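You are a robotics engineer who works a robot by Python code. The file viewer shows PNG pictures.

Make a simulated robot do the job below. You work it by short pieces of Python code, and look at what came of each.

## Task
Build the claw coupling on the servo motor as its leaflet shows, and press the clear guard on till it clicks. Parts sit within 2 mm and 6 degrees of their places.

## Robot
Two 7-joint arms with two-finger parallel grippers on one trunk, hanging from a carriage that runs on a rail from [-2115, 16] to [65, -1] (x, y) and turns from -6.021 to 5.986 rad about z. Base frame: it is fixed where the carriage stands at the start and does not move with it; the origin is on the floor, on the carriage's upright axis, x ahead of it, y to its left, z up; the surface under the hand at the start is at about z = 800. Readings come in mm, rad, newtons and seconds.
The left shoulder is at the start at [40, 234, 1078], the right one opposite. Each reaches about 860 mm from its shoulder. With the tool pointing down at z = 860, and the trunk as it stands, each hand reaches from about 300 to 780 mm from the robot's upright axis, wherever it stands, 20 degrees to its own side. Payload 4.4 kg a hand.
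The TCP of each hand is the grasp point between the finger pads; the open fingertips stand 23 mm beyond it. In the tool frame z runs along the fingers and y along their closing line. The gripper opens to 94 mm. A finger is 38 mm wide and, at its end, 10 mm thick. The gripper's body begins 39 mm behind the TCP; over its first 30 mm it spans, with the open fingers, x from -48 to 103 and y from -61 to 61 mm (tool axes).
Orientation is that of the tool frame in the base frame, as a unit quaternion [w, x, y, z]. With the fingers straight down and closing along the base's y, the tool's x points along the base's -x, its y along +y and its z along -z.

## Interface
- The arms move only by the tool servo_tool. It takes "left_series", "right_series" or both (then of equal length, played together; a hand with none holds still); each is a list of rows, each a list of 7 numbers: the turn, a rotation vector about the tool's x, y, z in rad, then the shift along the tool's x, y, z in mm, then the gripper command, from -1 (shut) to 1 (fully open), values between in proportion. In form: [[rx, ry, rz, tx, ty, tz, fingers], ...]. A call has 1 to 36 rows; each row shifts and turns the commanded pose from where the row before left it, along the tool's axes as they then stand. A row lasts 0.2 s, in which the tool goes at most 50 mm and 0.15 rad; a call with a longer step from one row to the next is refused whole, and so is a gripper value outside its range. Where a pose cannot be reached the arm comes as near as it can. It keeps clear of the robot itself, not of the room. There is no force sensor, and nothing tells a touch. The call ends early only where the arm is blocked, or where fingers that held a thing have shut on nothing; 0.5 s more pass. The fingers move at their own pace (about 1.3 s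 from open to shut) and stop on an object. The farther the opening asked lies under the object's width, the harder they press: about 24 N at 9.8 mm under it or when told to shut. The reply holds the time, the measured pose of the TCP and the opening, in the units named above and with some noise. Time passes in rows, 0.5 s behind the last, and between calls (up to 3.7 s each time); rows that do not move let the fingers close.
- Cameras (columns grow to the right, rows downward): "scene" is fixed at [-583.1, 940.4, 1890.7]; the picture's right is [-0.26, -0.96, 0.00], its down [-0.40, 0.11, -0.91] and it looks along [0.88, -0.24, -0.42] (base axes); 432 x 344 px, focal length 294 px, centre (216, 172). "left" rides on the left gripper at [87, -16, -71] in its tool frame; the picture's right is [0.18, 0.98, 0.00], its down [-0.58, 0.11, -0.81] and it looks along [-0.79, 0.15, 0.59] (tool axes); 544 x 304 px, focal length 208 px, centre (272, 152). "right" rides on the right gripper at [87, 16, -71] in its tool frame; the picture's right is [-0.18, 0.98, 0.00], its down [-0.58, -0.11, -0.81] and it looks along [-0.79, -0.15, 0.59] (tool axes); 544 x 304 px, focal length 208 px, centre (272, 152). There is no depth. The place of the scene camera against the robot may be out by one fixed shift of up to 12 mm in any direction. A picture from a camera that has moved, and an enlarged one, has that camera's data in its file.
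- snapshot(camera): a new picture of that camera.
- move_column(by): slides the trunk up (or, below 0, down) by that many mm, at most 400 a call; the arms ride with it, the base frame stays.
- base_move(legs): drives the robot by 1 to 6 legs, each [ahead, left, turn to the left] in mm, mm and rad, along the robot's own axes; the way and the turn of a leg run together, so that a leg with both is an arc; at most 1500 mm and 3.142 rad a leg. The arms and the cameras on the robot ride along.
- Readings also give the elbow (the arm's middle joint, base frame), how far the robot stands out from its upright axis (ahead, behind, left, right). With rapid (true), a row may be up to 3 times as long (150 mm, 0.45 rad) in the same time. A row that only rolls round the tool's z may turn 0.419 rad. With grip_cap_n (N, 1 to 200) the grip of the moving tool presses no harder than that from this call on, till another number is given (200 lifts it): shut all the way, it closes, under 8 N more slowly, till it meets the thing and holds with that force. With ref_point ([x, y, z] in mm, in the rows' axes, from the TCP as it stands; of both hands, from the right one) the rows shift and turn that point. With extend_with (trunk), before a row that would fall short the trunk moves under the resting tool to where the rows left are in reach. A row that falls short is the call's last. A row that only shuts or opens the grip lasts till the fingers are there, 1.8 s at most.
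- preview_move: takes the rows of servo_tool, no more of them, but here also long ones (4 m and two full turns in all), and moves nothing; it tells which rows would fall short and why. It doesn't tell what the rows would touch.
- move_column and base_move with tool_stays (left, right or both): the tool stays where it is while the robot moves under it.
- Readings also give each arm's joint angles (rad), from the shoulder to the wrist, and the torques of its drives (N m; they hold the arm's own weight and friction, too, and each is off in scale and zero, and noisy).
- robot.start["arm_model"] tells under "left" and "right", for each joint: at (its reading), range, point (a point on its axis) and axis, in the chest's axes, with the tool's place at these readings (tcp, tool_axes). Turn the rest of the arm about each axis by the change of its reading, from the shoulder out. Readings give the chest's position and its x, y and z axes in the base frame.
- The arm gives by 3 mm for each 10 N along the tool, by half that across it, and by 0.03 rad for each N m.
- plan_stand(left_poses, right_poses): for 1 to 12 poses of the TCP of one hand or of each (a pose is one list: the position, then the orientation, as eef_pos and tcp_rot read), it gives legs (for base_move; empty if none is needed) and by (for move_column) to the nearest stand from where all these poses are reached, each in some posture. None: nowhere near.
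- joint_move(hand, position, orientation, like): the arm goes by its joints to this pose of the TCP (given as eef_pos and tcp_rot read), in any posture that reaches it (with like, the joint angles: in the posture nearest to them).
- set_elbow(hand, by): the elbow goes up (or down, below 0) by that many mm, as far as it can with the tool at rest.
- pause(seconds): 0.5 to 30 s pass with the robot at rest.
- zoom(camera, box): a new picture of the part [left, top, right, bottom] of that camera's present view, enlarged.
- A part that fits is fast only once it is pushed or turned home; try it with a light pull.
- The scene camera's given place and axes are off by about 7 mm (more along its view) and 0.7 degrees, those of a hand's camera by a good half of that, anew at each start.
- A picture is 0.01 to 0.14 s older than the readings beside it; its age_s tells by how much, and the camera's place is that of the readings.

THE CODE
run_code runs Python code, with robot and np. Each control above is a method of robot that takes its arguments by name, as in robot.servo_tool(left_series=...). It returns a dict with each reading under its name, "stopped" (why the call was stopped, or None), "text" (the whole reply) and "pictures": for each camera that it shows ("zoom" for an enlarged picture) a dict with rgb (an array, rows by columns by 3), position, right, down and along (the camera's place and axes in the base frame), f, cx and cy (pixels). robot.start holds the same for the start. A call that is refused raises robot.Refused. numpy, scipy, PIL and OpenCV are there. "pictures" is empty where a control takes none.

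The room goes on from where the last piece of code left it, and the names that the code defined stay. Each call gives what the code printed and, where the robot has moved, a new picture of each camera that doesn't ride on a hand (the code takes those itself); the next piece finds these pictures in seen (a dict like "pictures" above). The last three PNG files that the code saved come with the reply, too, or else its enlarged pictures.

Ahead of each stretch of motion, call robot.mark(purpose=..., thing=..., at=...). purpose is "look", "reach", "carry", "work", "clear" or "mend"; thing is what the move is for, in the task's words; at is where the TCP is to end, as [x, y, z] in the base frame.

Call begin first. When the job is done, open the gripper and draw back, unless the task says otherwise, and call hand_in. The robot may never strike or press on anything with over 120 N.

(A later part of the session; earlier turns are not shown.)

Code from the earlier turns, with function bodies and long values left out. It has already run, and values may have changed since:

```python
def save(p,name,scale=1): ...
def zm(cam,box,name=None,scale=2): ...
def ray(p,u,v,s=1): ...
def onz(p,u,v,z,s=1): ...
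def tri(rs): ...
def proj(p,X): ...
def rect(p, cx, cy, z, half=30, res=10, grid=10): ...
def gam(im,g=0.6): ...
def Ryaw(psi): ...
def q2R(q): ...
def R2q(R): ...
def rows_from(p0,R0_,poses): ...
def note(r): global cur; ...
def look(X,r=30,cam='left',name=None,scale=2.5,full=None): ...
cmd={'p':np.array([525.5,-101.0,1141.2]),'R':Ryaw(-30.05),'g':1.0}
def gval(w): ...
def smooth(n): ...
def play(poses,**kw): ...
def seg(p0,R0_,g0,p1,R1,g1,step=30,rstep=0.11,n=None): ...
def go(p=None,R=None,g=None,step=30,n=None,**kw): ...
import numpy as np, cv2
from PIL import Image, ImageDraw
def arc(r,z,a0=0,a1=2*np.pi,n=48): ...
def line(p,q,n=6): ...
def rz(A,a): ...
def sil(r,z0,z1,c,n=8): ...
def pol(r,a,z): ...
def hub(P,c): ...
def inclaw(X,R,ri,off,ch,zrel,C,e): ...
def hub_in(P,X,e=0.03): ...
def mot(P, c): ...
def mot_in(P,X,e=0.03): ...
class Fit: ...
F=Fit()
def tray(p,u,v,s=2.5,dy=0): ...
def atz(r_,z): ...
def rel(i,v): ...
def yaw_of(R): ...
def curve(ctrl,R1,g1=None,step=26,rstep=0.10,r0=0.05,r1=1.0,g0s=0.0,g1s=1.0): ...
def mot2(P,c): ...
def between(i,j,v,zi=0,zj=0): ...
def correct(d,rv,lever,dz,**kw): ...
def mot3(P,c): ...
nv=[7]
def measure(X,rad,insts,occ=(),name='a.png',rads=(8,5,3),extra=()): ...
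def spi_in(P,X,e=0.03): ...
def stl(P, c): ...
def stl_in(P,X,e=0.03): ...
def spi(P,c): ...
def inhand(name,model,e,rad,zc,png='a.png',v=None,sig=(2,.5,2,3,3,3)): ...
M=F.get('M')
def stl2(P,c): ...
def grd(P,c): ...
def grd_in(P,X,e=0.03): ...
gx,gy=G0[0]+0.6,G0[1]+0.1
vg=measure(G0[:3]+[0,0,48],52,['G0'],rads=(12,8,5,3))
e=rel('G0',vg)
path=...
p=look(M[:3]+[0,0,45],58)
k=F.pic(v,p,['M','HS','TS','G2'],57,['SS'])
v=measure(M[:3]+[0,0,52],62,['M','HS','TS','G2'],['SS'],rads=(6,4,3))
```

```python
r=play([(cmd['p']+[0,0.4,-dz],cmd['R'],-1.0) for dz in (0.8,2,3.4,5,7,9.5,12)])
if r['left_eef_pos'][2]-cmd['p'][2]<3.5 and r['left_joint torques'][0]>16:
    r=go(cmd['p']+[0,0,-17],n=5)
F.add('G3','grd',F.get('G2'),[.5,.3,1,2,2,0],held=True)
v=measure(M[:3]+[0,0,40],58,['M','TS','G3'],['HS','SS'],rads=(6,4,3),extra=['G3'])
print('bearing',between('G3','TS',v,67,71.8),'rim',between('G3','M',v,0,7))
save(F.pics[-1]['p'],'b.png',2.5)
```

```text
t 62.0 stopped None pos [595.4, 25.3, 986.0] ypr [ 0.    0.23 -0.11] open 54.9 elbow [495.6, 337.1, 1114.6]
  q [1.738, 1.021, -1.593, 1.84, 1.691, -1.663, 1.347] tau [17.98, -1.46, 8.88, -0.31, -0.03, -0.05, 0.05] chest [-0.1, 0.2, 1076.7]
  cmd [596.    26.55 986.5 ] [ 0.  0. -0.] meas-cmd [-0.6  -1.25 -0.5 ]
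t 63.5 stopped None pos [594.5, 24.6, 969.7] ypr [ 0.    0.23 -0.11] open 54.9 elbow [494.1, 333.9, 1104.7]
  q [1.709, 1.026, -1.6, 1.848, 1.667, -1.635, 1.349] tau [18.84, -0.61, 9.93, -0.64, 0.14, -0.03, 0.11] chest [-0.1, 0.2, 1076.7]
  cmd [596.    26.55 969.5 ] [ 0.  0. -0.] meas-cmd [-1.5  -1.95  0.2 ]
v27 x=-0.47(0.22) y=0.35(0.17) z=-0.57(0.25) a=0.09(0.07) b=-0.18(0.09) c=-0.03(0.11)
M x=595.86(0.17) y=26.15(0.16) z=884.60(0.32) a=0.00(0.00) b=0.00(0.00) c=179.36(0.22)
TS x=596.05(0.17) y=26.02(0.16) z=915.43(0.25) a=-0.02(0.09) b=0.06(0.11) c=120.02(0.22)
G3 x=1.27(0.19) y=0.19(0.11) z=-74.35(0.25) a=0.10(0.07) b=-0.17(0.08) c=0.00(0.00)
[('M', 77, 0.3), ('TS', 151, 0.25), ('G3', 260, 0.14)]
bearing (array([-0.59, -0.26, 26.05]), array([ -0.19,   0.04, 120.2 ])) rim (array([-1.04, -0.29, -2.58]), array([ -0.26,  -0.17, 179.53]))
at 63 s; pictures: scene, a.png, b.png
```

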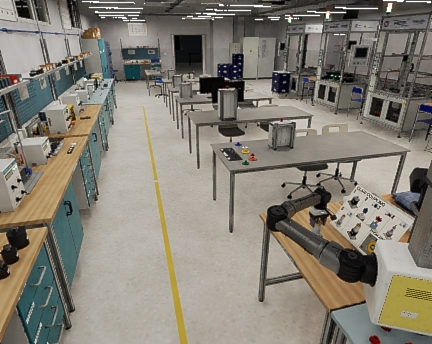

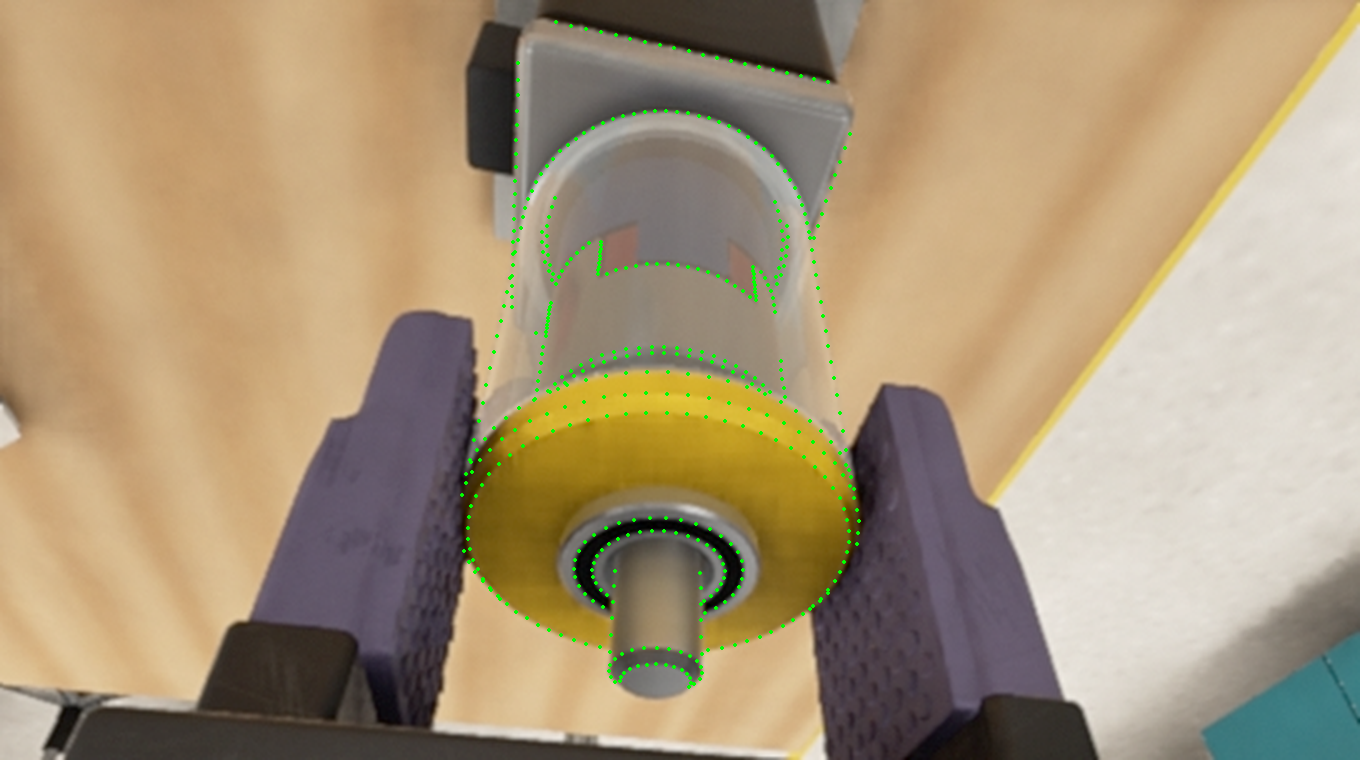

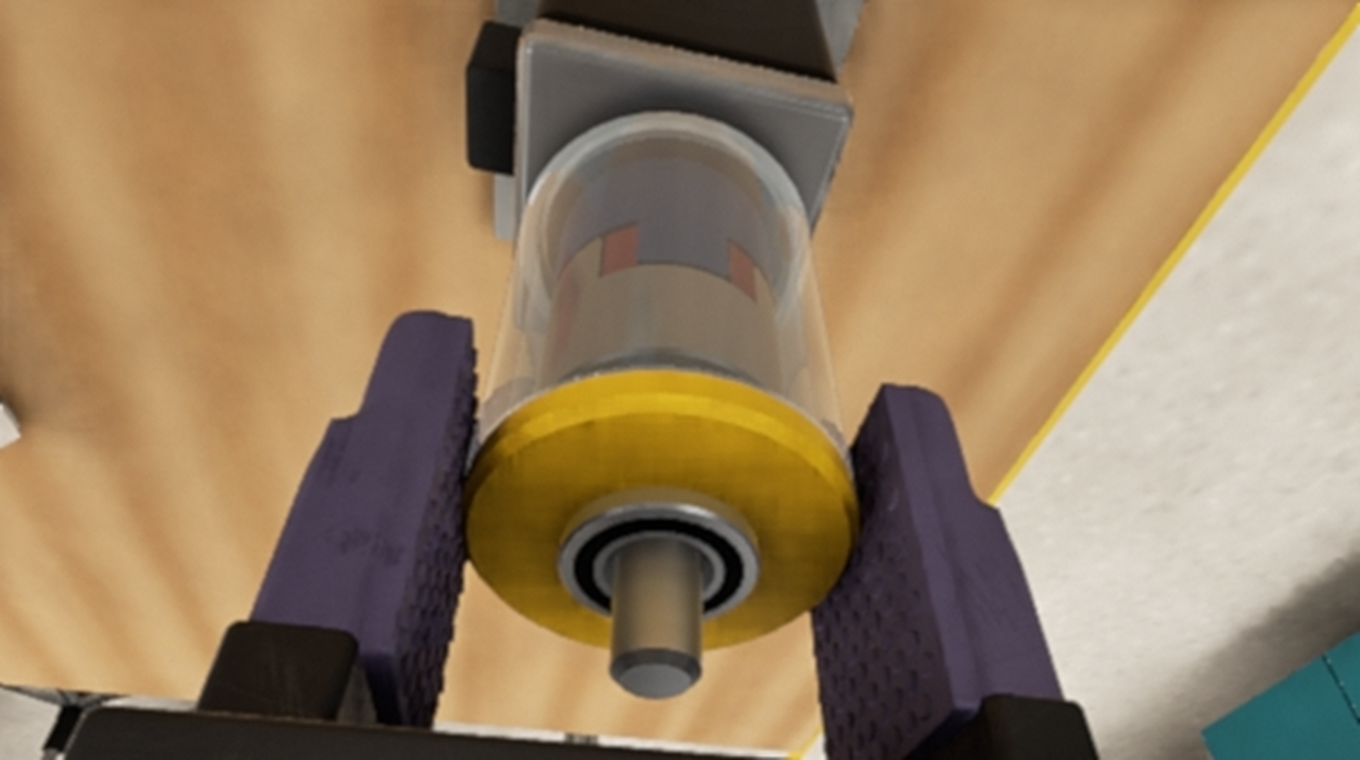

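```python
robot.mark(purpose='work',thing='clear guard',at=[595.4,26.4,959.0])
r=play([(cmd['p']+[-0.6,-0.1,-dz],cmd['R'],-1.0) for dz in (0.8,2,3.4,5,7,9,11,13,14.5)])
F.add('G4','grd',F.get('G3'),[.5,.3,3,2,2,0],held=True)
v=measure(M[:3]+[0,0,38],56,['M','TS','G4'],['HS','SS'],rads=(6,4,3),extra=['G4'])
print('bearing',between('G4','TS',v,67,71.8),'rim',between('G4','M',v,0,0))
save(F.pics[-1]['p'],'b.png',2.5)
```

```text
t 65.6 stopped None pos [593.5, 24.8, 960.4] ypr [ 0.    0.23 -0.11] open 54.9 elbow [492.5, 335.7, 1101.6]
  q [1.691, 1.028, -1.604, 1.854, 1.655, -1.621, 1.353] tau [12.95, 1.12, 5.52, -0.37, -0.37, -0.1, 0.06] chest [0.5, 0.7, 1077.7]
  cmd [595.4   26.45 955.  ] [ 0.  0. -0.] meas-cmd [-1.9  -1.65  5.4 ]
v28 x=-0.03(0.22) y=0.99(0.17) z=0.38(0.28) a=0.16(0.07) b=-0.04(0.10) c=-0.00(0.10)
M x=595.84(0.16) y=26.08(0.16) z=884.62(0.32) a=0.00(0.00) b=0.00(0.00) c=179.36(0.21)
TS x=596.06(0.17) y=26.03(0.16) z=915.41(0.24) a=0.01(0.09) b=0.06(0.11) c=120.03(0.21)
G4 x=1.33(0.18) y=0.26(0.10) z=-74.34(0.24) a=0.15(0.07) b=-0.21(0.08) c=0.00(0.00)
[('M', 145, 0.17), ('TS', 80, 0.24), ('G4', 263, 0.16)]
bearing (array([ 0.1 ,  0.1 , 34.99]), array([ -0.17,  -0.08, 120.16])) rim (array([-0.35, -0.04, -0.6 ]), array([ -0.2 ,  -0.27, 179.49]))
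at 66 s; pictures: scene, a.png, b.png
```

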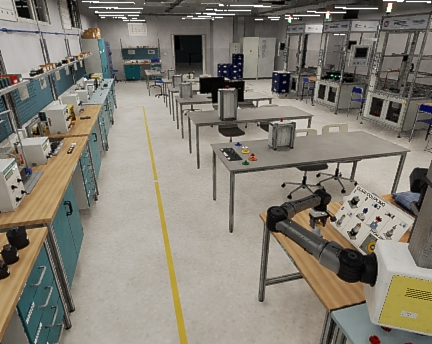

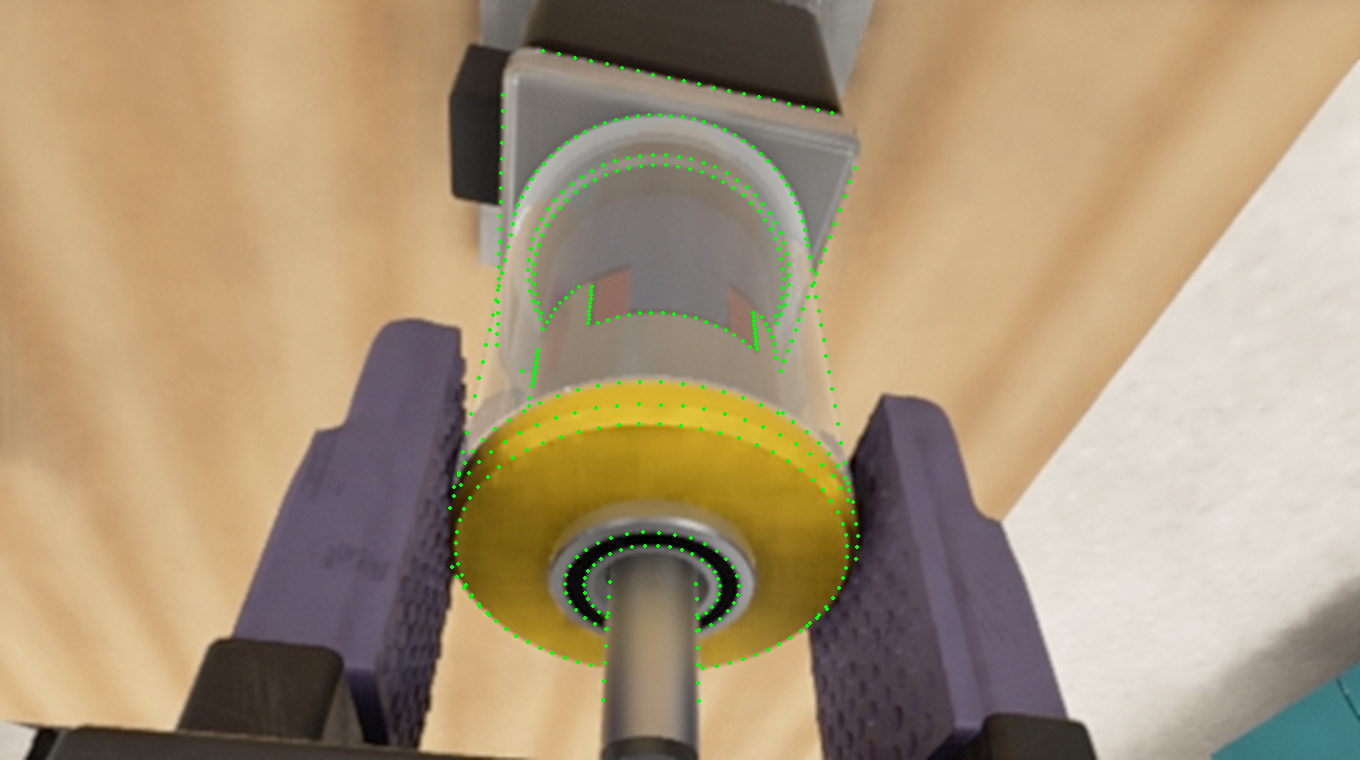

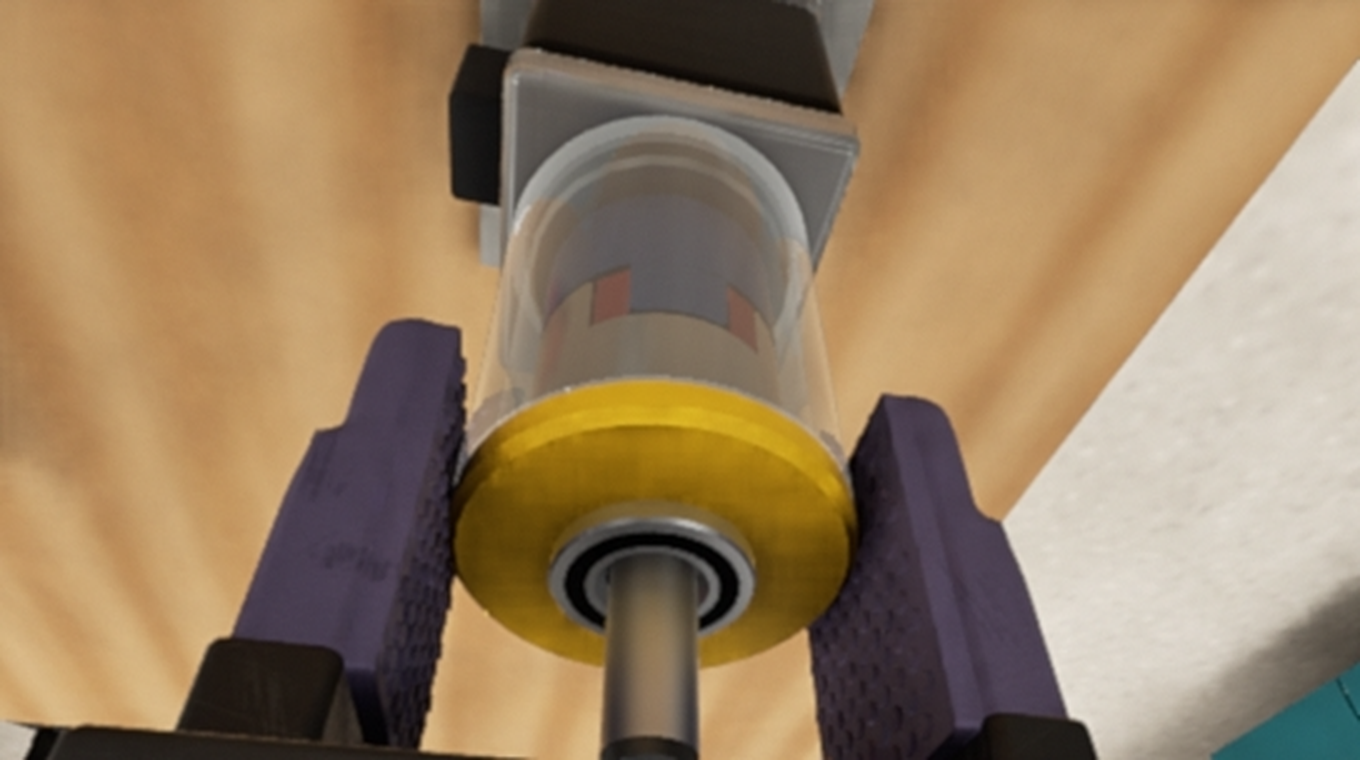

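```python
r=go(cmd['p']+[0,0,-5],n=4)
F.add('G5','grd',F.get('G4'),[.5,.3,3,2,2,0],held=True)
v=measure(M[:3]+[0,0,38],56,['M','TS','G5'],['HS','SS'],rads=(6,4,3),extra=['G5'],name=None)
print('bearing',between('G5','TS',v,67,71.8),'rim',between('G5','M',v,0,0))
P_press=zm('left',[200,10,340,88],'a.png'); P_press2=zm('left',[200,110,340,188],'b.png')
```

```text
t 66.6 stopped None pos [593.6, 24.8, 960.4] ypr [ 0.    0.23 -0.11] open 54.9 elbow [492.5, 335.7, 1101.6]
  q [1.689, 1.028, -1.602, 1.855, 1.655, -1.621, 1.354] tau [9.87, -0.72, 3.22, -1.27, -0.57, 0.61, 0.18] chest [1.0, 0.9, 1077.7]
  cmd [595.4   26.45 950.  ] [ 0.  0. -0.] meas-cmd [-1.8  -1.65 10.4 ]
v29 x=-0.01(0.22) y=0.95(0.16) z=0.38(0.28) a=0.11(0.07) b=-0.04(0.10) c=-0.01(0.10)
M x=595.82(0.16) y=26.03(0.15) z=884.62(0.32) a=0.00(0.00) b=0.00(0.00) c=179.36(0.21)
TS x=596.07(0.17) y=26.01(0.16) z=915.41(0.24) a=0.03(0.08) b=0.06(0.11) c=120.03(0.20)
G5 x=1.30(0.18) y=0.29(0.10) z=-74.31(0.24) a=0.16(0.07) b=-0.20(0.08) c=0.00(0.00)
[('M', 141, 0.17), ('TS', 75, 0.19), ('G5', 263, 0.16)]
bearing (array([ 0.11,  0.07, 34.96]), array([ -0.13,  -0.09, 120.17])) rim (array([-0.34, -0.05, -0.63]), array([ -0.18,  -0.24, 179.5 ]))
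at 67 s; pictures: scene, a.png, b.png
```

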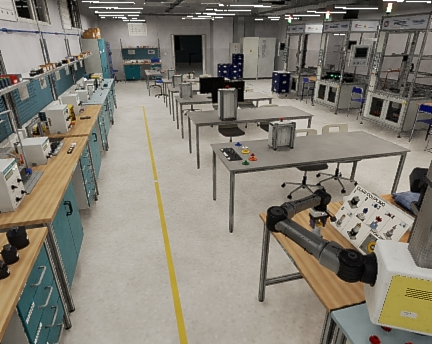

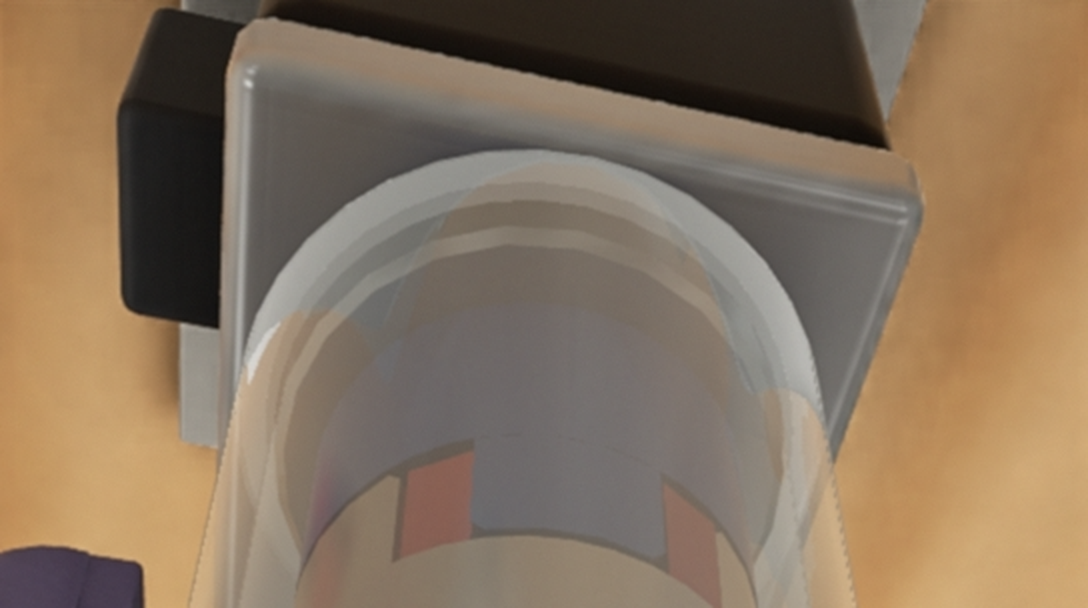

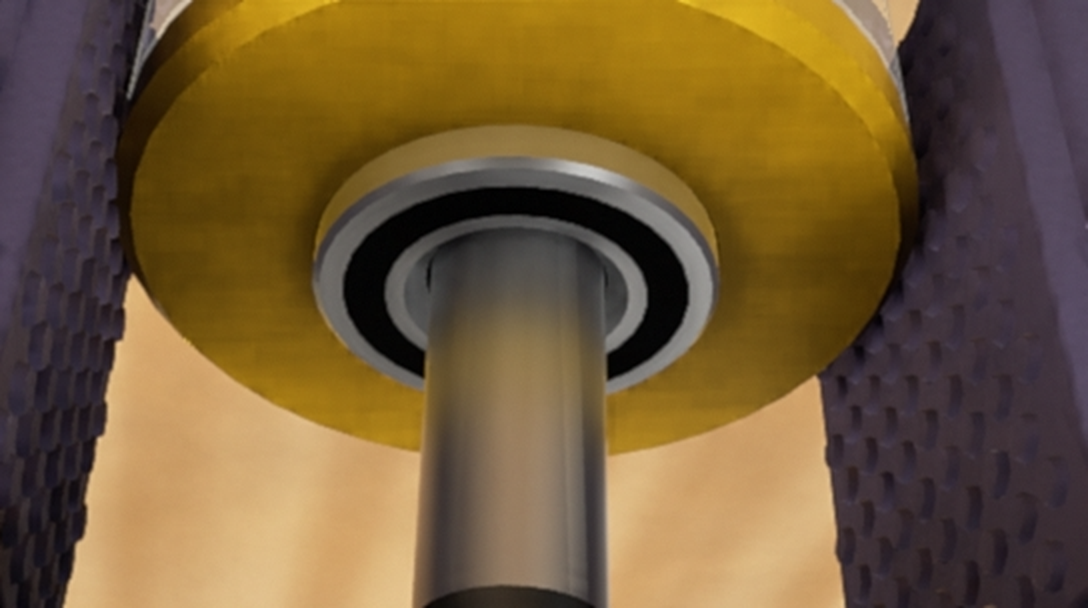

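```python
r=go([cmd['p'][0],cmd['p'][1],964.0],n=6)
F.add('G6','grd',F.get('G5'),[.5,.3,3,2,2,0],held=True)
v=measure(M[:3]+[0,0,38],56,['M','TS','G6'],['HS','SS'],rads=(8,6,4,3),extra=['G6'],name=None)
print('bearing',between('G6','TS',v,67,71.8),'rim',between('G6','M',v,0,0))
P_pull=zm('left',[200,10,340,88],'a.png'); P_pull2=zm('left',[200,110,340,188],'b.png')
```

```text
t 68.1 stopped None pos [594.9, 26.1, 966.3] ypr [ 0.    0.23 -0.11] open 54.9 elbow [493.9, 337.7, 1104.1]
  q [1.696, 1.028, -1.595, 1.85, 1.66, -1.632, 1.349] tau [18.86, -0.55, 10.27, -0.58, 0.05, -0.1, 0.02] chest [0.6, 0.8, 1077.6]
  cmd [595.4   26.45 964.  ] [ 0.  0. -0.] meas-cmd [-0.5  -0.35  2.3 ]
v30 x=-0.95(0.22) y=-0.07(0.16) z=-1.78(0.24) a=0.12(0.07) b=-0.11(0.09) c=-0.01(0.10)
M x=595.85(0.16) y=26.02(0.15) z=884.65(0.32) a=0.00(0.00) b=0.00(0.00) c=179.36(0.21)
TS x=596.12(0.16) y=26.03(0.15) z=915.48(0.24) a=0.04(0.08) b=0.05(0.11) c=119.98(0.20)
G6 x=1.24(0.17) y=0.27(0.10) z=-74.30(0.24) a=0.16(0.07) b=-0.17(0.08) c=0.00(0.00)
[('M', 92, 0.28), ('TS', 102, 0.43), ('G6', 259, 0.14)]
bearing (array([-0.86, -0.37, 30.32]), array([ -0.16,  -0.07, 120.11])) rim (array([-1.36, -0.48, -5.31]), array([ -0.22,  -0.21, 179.49]))
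at 68 s; pictures: scene, a.png, b.png
```

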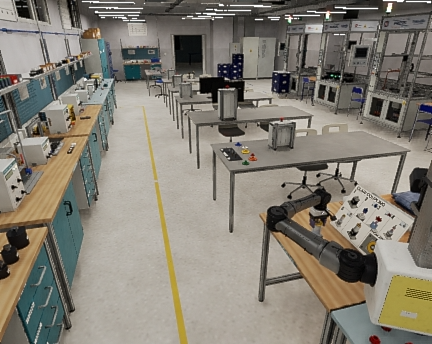

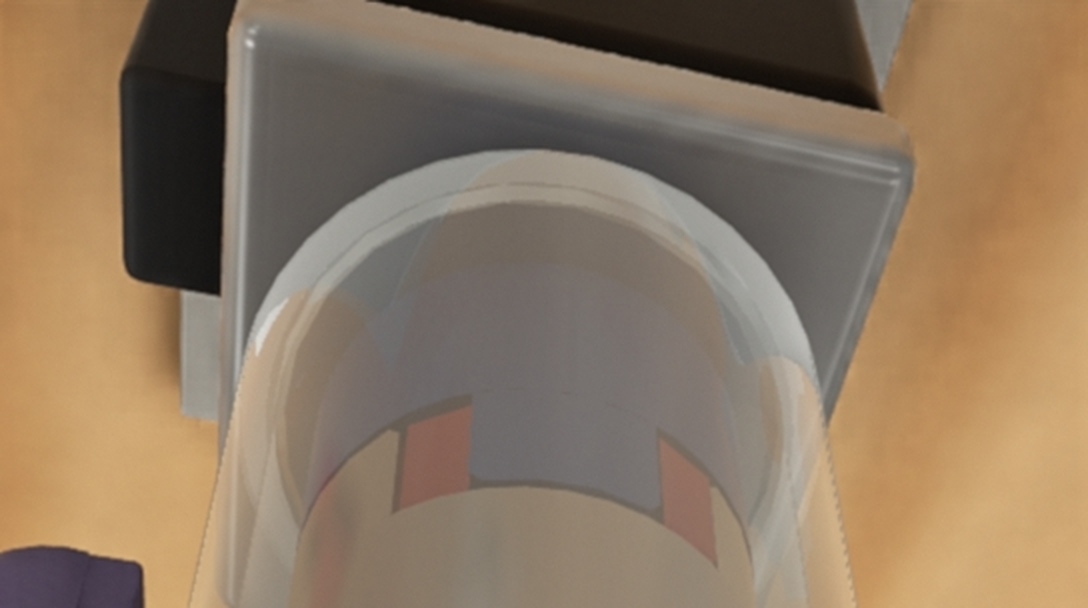

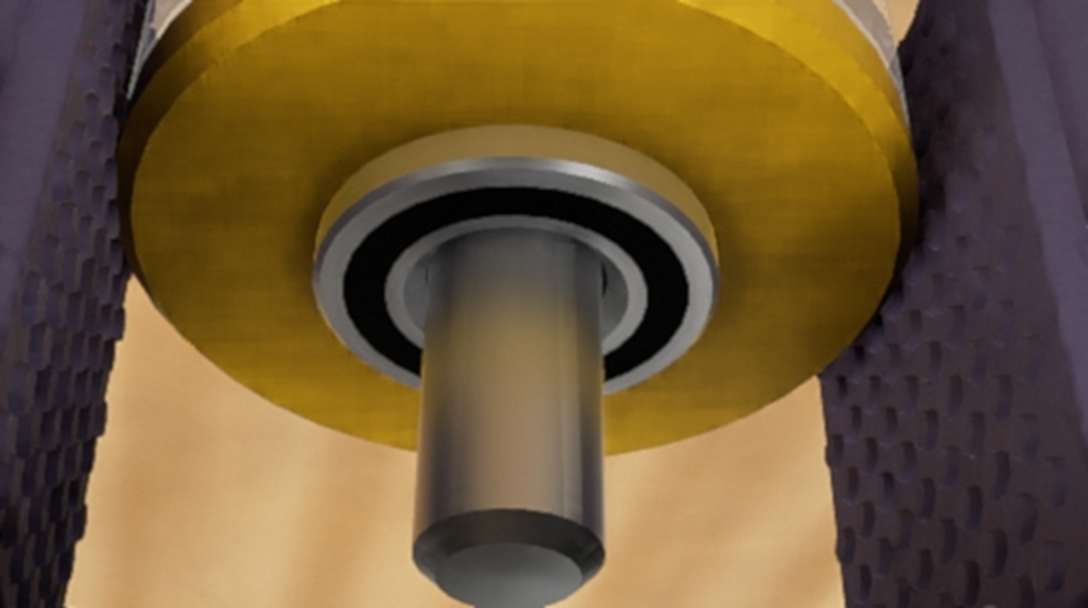

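```python
robot.mark(purpose='mend',thing='clear guard',at=[595.3,26.4,959.0])
gi=[7]
def gcheck(name=None):
    n='G%d'%gi[0];F.add(n,'grd',F.get('G%d'%(gi[0]-1)),[.5,.3,3,2,2,0],held=True);gi[0]+=1
    p=look(M[:3]+[0,0,38],56);v='v%d'%nv[0];nv[0]+=1
    F.view(v,p);k=F.pic(v,p,['M','HS','TS',n],57,['SS'])
    pa=zm('left',[200,10,340,88],'a.png');pb=zm('left',[200,115,340,193],'b.png')
    k2=F.pic(v,pa,['M','TS',n],57,['SS','HS']);k3=F.pic(v,pb,['TS',n],57)
    F.run([k],(8,6,4,3),free=[v,n],only=True);F.run([k,k2,k3],(4,3,2,2),free=[v,n],only=True);F.show(n)
    print('bearing',between(n,'TS',v,67,71.8),'rim',between(n,'M',v,0,0))
    return pa,pb
x0,y0=595.25,26.4
r=play([([595.4,26.45,z],cmd['R'],-1.0) for z in (967,972,977,980)]+[([x0,y0,z],cmd['R'],-1.0) for z in (980,977,973,970,967.5,965.5,963.5,961.5,960,959)])
Pa=gcheck()
```

```text
t 71.1 stopped None pos [594.3, 27.0, 961.3] ypr [ 0.    0.11 -0.11] open 54.9 elbow [493.4, 337.8, 1106.8]
  q [1.703, 1.028, -1.616, 1.855, 1.658, -1.614, 1.353] tau [16.6, -0.16, 8.39, 0.24, 0.17, -0.1, 0.11] chest [0.8, 0.7, 1077.5]
  cmd [595.25  26.4  959.  ] [ 0.  0. -0.] meas-cmd [-0.95  0.6   2.3 ]
G7 x=1.28(0.04) y=0.26(0.03) z=-74.25(0.04) a=0.16(0.03) b=-0.25(0.03) c=0.00(0.00)
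bearing (array([ 0.24,  0.12, 33.71]), array([ -0.48,  -0.16, 120.03])) rim (array([-0.49, -0.22, -1.92]), array([ -0.54,  -0.51, 179.41]))
at 71 s; pictures: scene, a.png, b.png
```

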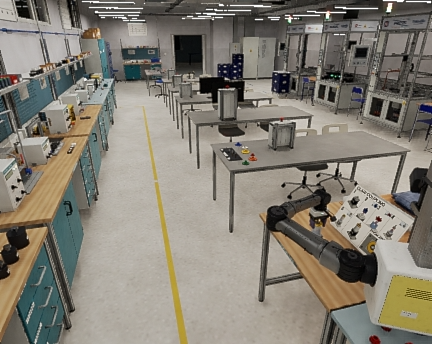

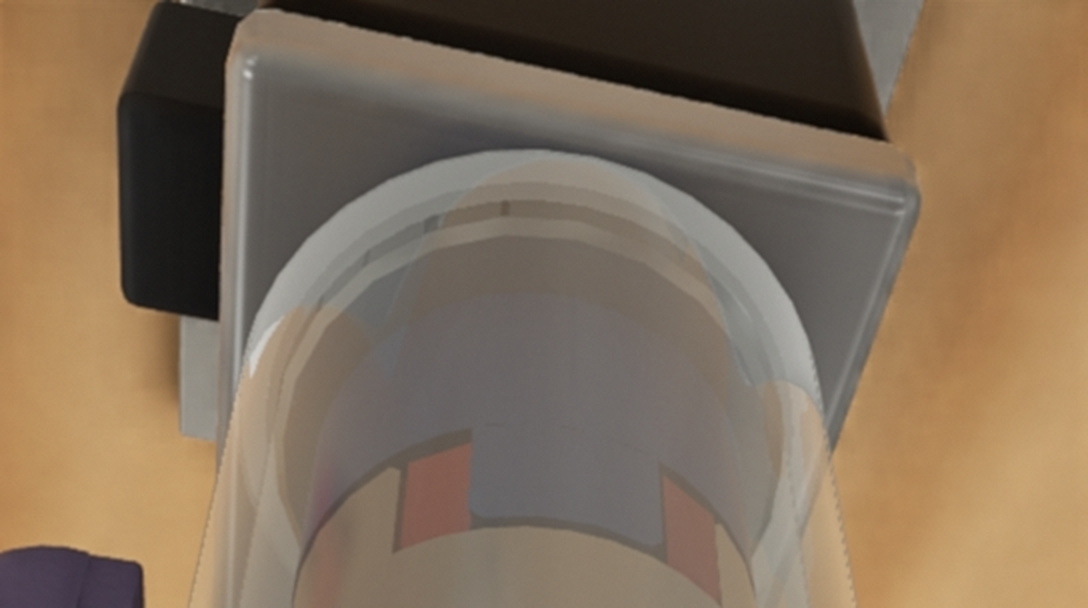

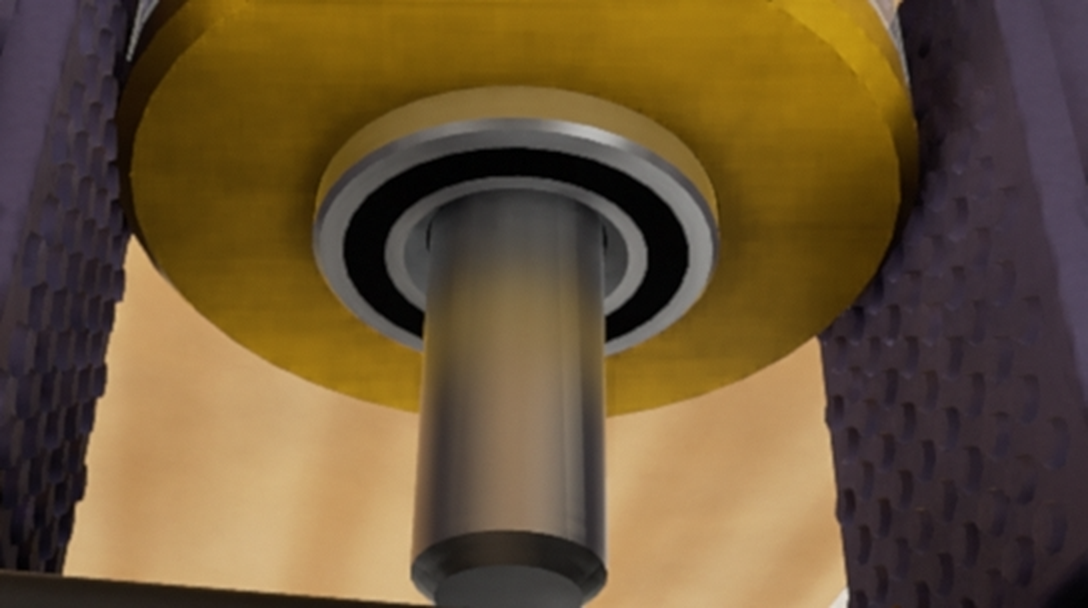

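```python
robot.mark(purpose='work',thing='clear guard',at=[595.3,26.4,959.0])
r=go([x0,y0,950.0],n=6)
Pb=gcheck()
def shift(p,q,box):
    l,t,r_,b=box;A=cv2.cvtColor(p['rgb'][t:b,l:r_],cv2.COLOR_RGB2GRAY).astype(np.float32);B=cv2.cvtColor(q['rgb'][t:b,l:r_],cv2.COLOR_RGB2GRAY).astype(np.float32)
    W=np.eye(2,3,dtype=np.float32);cc,W=cv2.findTransformECC(A,B,W,cv2.MOTION_TRANSLATION,(3,200,1e-6),None,5);return W[:,2],round(cc,3)
for n,p_ in [('catch',Pa[0]),('now',Pb[0])]: print(n,shift(P_press,p_,(105,2,200,60)),shift(P_press,p_,(380,72,458,130)))
```

```text
t 72.6 stopped None pos [594.7, 25.9, 960.0] ypr [ 0.    0.11 -0.11] open 54.9 elbow [493.1, 335.2, 1106.3]
  q [1.7, 1.028, -1.614, 1.857, 1.656, -1.614, 1.354] tau [10.11, -0.32, 2.96, -1.69, -0.78, 0.42, -0.08] chest [0.8, -0.6, 1077.7]
  cmd [595.25  26.4  950.  ] [ 0.  0. -0.] meas-cmd [-0.55 -0.5  10.  ]
G8 x=1.18(0.04) y=0.30(0.03) z=-74.24(0.04) a=0.18(0.03) b=-0.17(0.03) c=0.00(0.00)
bearing (array([ 0.33,  0.26, 34.69]), array([ -0.27,  -0.24, 120.02])) rim (array([-0.18, -0.05, -0.94]), array([ -0.24,  -0.47, 179.4 ]))
catch (array([-0.27, -4.49], dtype=float32), 0.995) (array([-1.33, -4.59], dtype=float32), 0.977)
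now (array([ 0.31, -0.61], dtype=float32), 0.995) (array([ 0.34, -0.41], dtype=float32), 0.872)
at 73 s; pictures: scene, a.png, b.png
```

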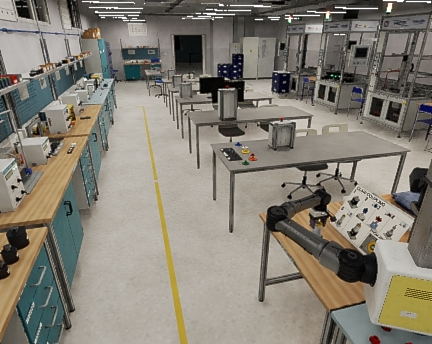

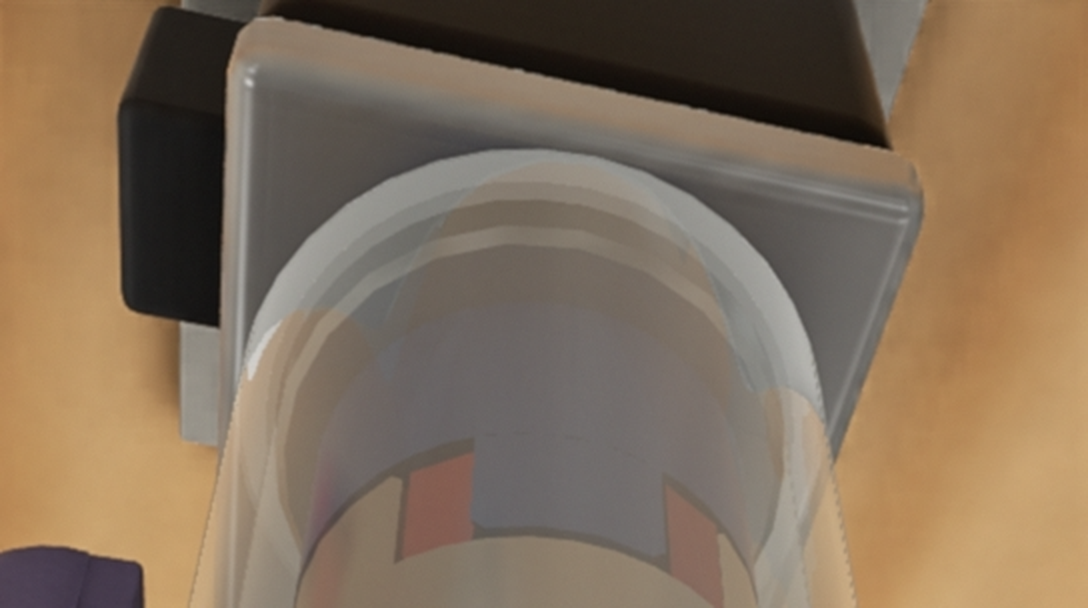

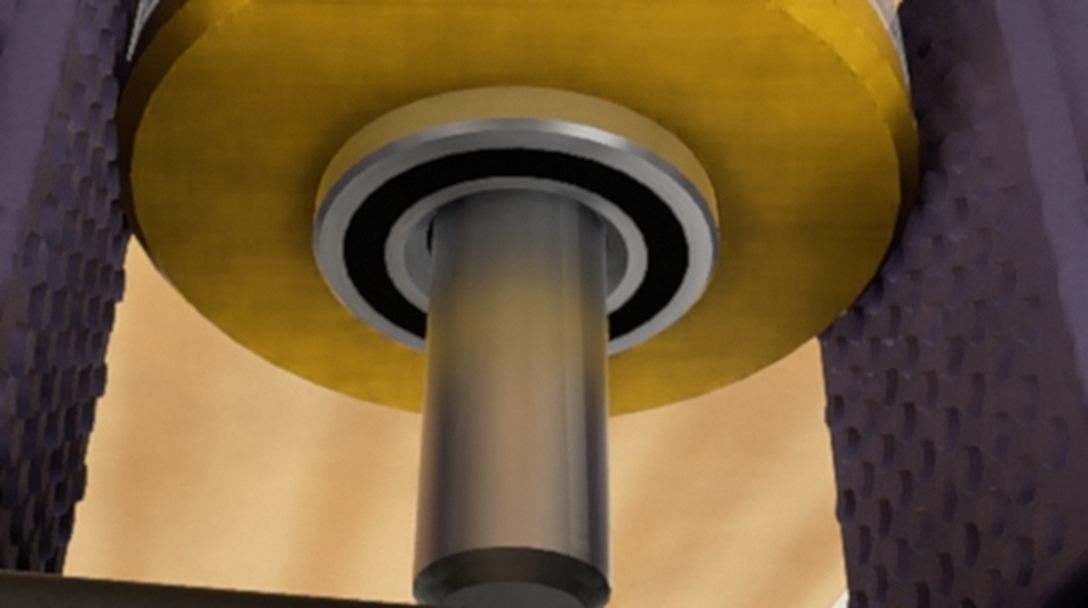

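```python
r=play([([x0,y0,z],cmd['R'],-1.0) for z in (951.5,953.5,955.5,957.2,958.5,959.4,960.0,960.4)])
Pc=gcheck()
print(shift(Pb[0],Pc[0],(105,2,200,60)),shift(Pb[0],Pc[0],(380,72,458,130)),shift(Pb[1],Pc[1],(195,255,320,303)),shift(Pb[1],Pa[1],(195,255,320,303)))
```

```text
t 74.3 stopped None pos [594.7, 25.9, 960.0] ypr [ 0.    0.11 -0.11] open 54.9 elbow [493.1, 335.2, 1106.3]
  q [1.7, 1.028, -1.611, 1.854, 1.656, -1.618, 1.351] tau [19.52, -0.18, 9.57, -0.76, -0.19, -0.51, -0.03] chest [0.4, 0.3, 1077.6]
  cmd [595.25  26.4  960.4 ] [ 0.  0. -0.] meas-cmd [-0.55 -0.5  -0.4 ]
G9 x=1.18(0.04) y=0.28(0.03) z=-74.24(0.04) a=0.19(0.03) b=-0.16(0.03) c=0.00(0.00)
bearing (array([ 0.36,  0.2 , 34.63]), array([ -0.24,  -0.18, 120.03])) rim (array([-0.15, -0.04, -1.  ]), array([ -0.24,  -0.39, 179.41]))
(array([-0.04, -0.03], dtype=float32), 1.0) (array([-0.21, -0.04], dtype=float32), 0.982) (array([-0.13,  0.01], dtype=float32), 0.999) (array([-1.37, -8.38], dtype=float32), 0.976)
at 74 s; pictures: scene, a.png, b.png
```

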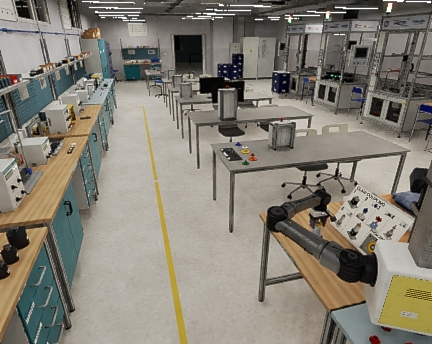

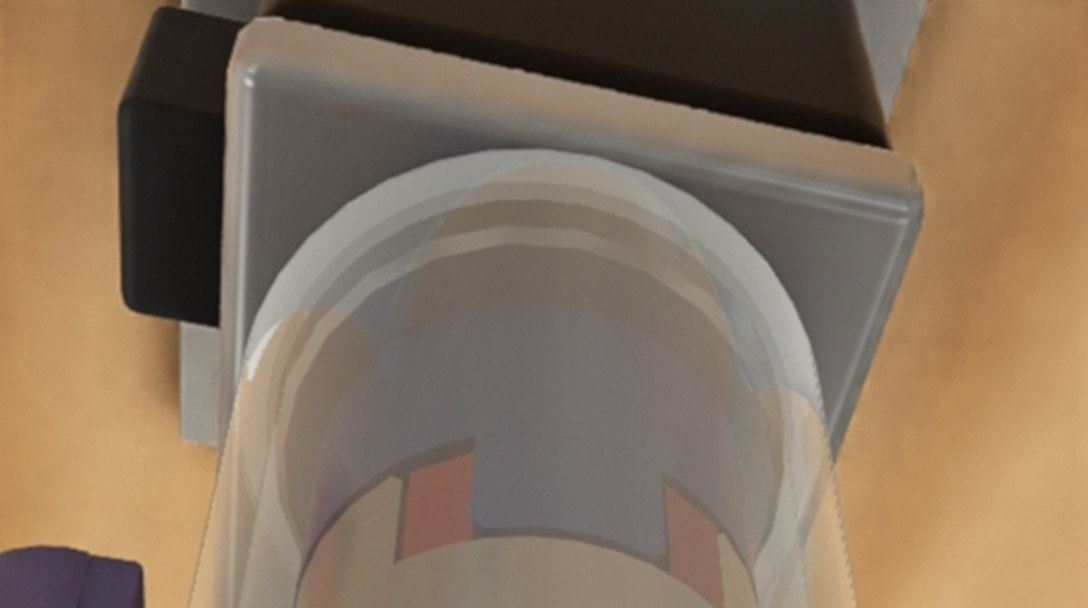

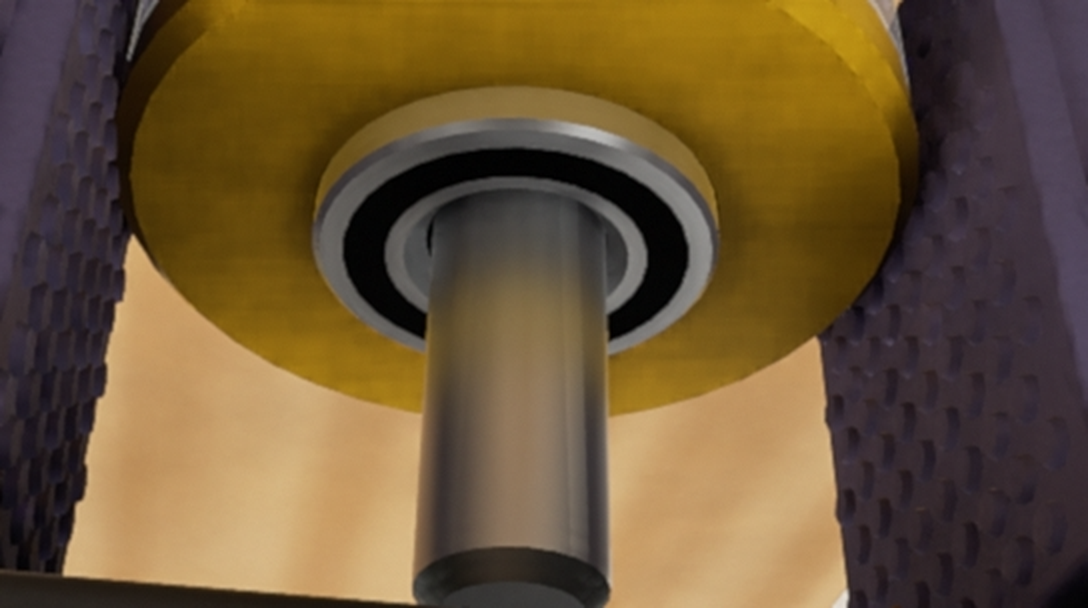

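```python
r=play([([x0,y0,z],cmd['R'],-1.0) for z in (960.8,961.2,961.5)])
Pd=gcheck()
print(shift(Pb[0],Pd[0],(105,2,200,60)),shift(Pb[0],Pd[0],(380,72,458,130)),shift(Pb[1],Pd[1],(195,255,320,303)))
```

```text
t 75.0 stopped None pos [594.7, 25.9, 960.0] ypr [ 0.    0.11 -0.11] open 54.9 elbow [494.4, 333.5, 1101.8]
  q [1.698, 1.026, -1.611, 1.854, 1.656, -1.618, 1.353] tau [20.36, -0.04, 11.53, 0.19, 0.4, -0.2, 0.11] chest [0.6, 0.6, 1077.6]
  cmd [595.25  26.4  961.5 ] [ 0.  0. -0.] meas-cmd [-0.55 -0.5  -1.5 ]
G10 x=1.18(0.04) y=0.29(0.03) z=-74.23(0.04) a=0.18(0.03) b=-0.16(0.03) c=0.00(0.00)
bearing (array([ 0.34,  0.27, 34.64]), array([ -0.25,  -0.25, 120.02])) rim (array([-0.15, -0.04, -0.99]), array([ -0.21,  -0.48, 179.4 ]))
(array([-0.03,  0.03], dtype=float32), 1.0) (array([-0.05,  0.01], dtype=float32), 0.999) (array([-0.08,  0.01], dtype=float32), 1.0)
at 75 s; pictures: scene, a.png, b.png
```

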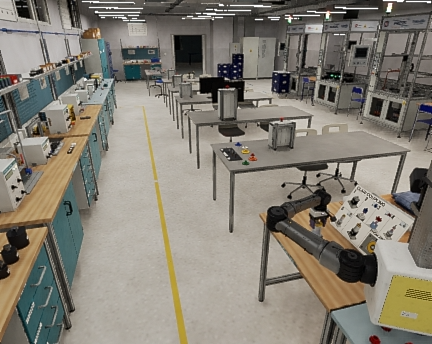

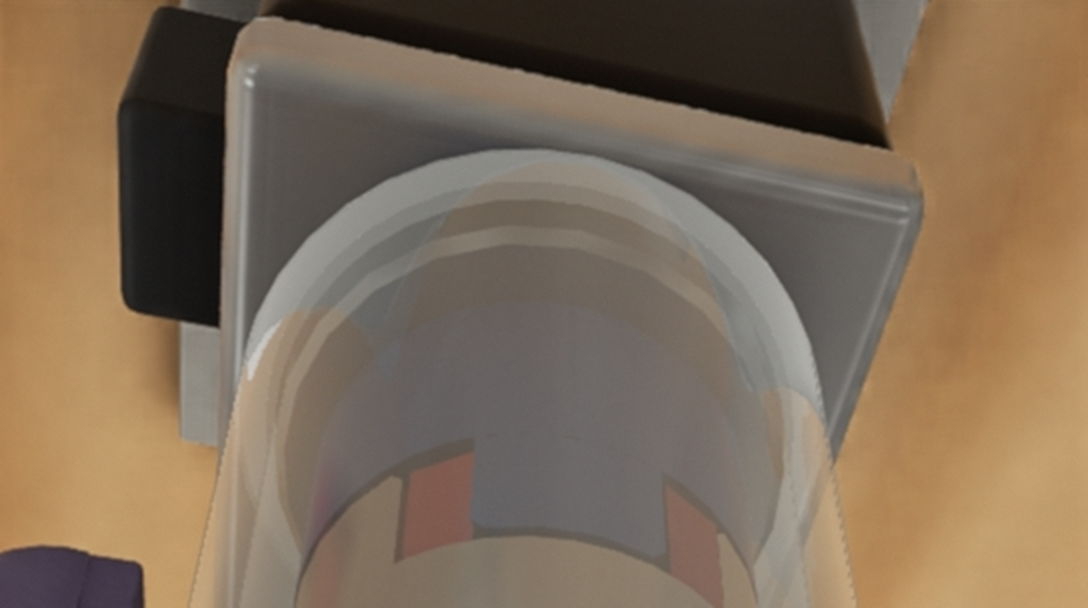

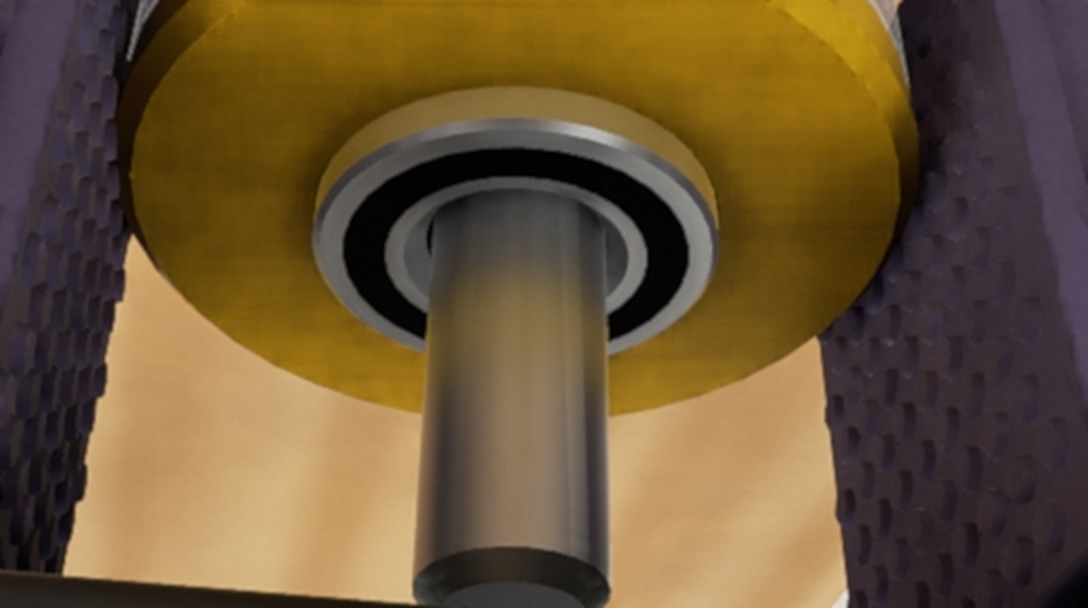

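```python
robot.mark(purpose='clear',thing='clear guard',at=[560.0,30.0,1090.0])
r=play([([x0,y0,959.0],cmd['R'],-1.0),([x0,y0,959.0],cmd['R'],1.0)])
assert r['left_opening']>85
r=play(curve([[x0,y0,1030],[x0,y0,1060],[560,30,1090]],Ryaw(0),step=20))
a_,A_=F.pose('G10','v%d'%(nv[0]-1));print(a_)
F.add('GS','grd',[*a_,0,0,0],[1,1,3,2,2,0])
v=measure(M[:3]+[0,0,50],55,['M','HS','TS','GS'],['SS'],rads=(8,6,4,3),extra=['GS'],name=None)
print('bearing',between('GS','TS',v,67,71.8),'rim',between('GS','M',v,0,0))
Image.fromarray(F.pics[-1]['p']['rgb']).rotate(180).resize((1360,760),Image.LANCZOS).save('a.png')
t=look(M[:3]+[0,0,30],60,cam='scene',name='b.png')
save(robot.snapshot(camera='left')['pictures']['left'],'c.png',2)
```

```text
t 76.1 stopped None pos [595.8, 24.5, 958.6] ypr [ 0.    0.11 -0.11] open 93.9 elbow [494.4, 333.5, 1101.8]
  q [1.695, 1.026, -1.611, 1.852, 1.653, -1.614, 1.353] tau [18.47, -0.46, 9.62, 0.47, 0.01, -0.03, 0.08] chest [1.0, -0.5, 1076.5]
  cmd [595.25  26.4  959.  ] [ 0.  0. -0.] meas-cmd [ 0.55 -1.9  -0.4 ]
t 78.1 stopped None pos [558.3, 29.3, 1090.8] ypr [-0.   -0.11 -0.11] open 93.9 elbow [490.9, 334.9, 1155.7]
  q [1.909, 1.002, -1.504, 1.866, 1.857, -1.848, 1.436] tau [17.54, -2.89, 8.87, -1.17, 0.1, -0.15, 0.05] chest [1.0, -0.4, 1076.3]
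  cmd [ 560.   30. 1090.] [ 0.  0. -0.] meas-cmd [-1.7 -0.7  0.8]
[595.99  26.06 885.64]
v35 x=0.06(0.35) y=-0.44(0.22) z=-0.18(0.35) a=-0.03(0.05) b=-0.05(0.08) c=-0.06(0.11)
M x=595.82(0.15) y=25.97(0.14) z=884.59(0.31) a=0.00(0.00) b=0.00(0.00) c=179.37(0.21)
HS x=595.95(0.15) y=25.95(0.14) z=895.36(0.23) a=-0.32(0.07) b=0.31(0.06) c=179.53(0.12)
TS x=596.23(0.15) y=26.10(0.14) z=915.55(0.23) a=0.13(0.05) b=-0.13(0.09) c=119.74(0.14)
GS x=595.80(0.24) y=25.99(0.16) z=886.00(0.48) a=0.15(0.09) b=0.03(0.11) c=0.00(0.00)
[('M', 133, 0.18), ('HS', 87, 0.27), ('TS', 105, 0.22), ('GS', 287, 0.18)]
bearing (array([ 0.23,  0.12, 34.36]), array([ -0.12,  -0.39, 119.73])) rim (array([ 0.02, -0.02, -1.41]), array([  0.04,  -0.23, 179.37]))
at 78 s; pictures: scene, a.png, b.png, c.png
```

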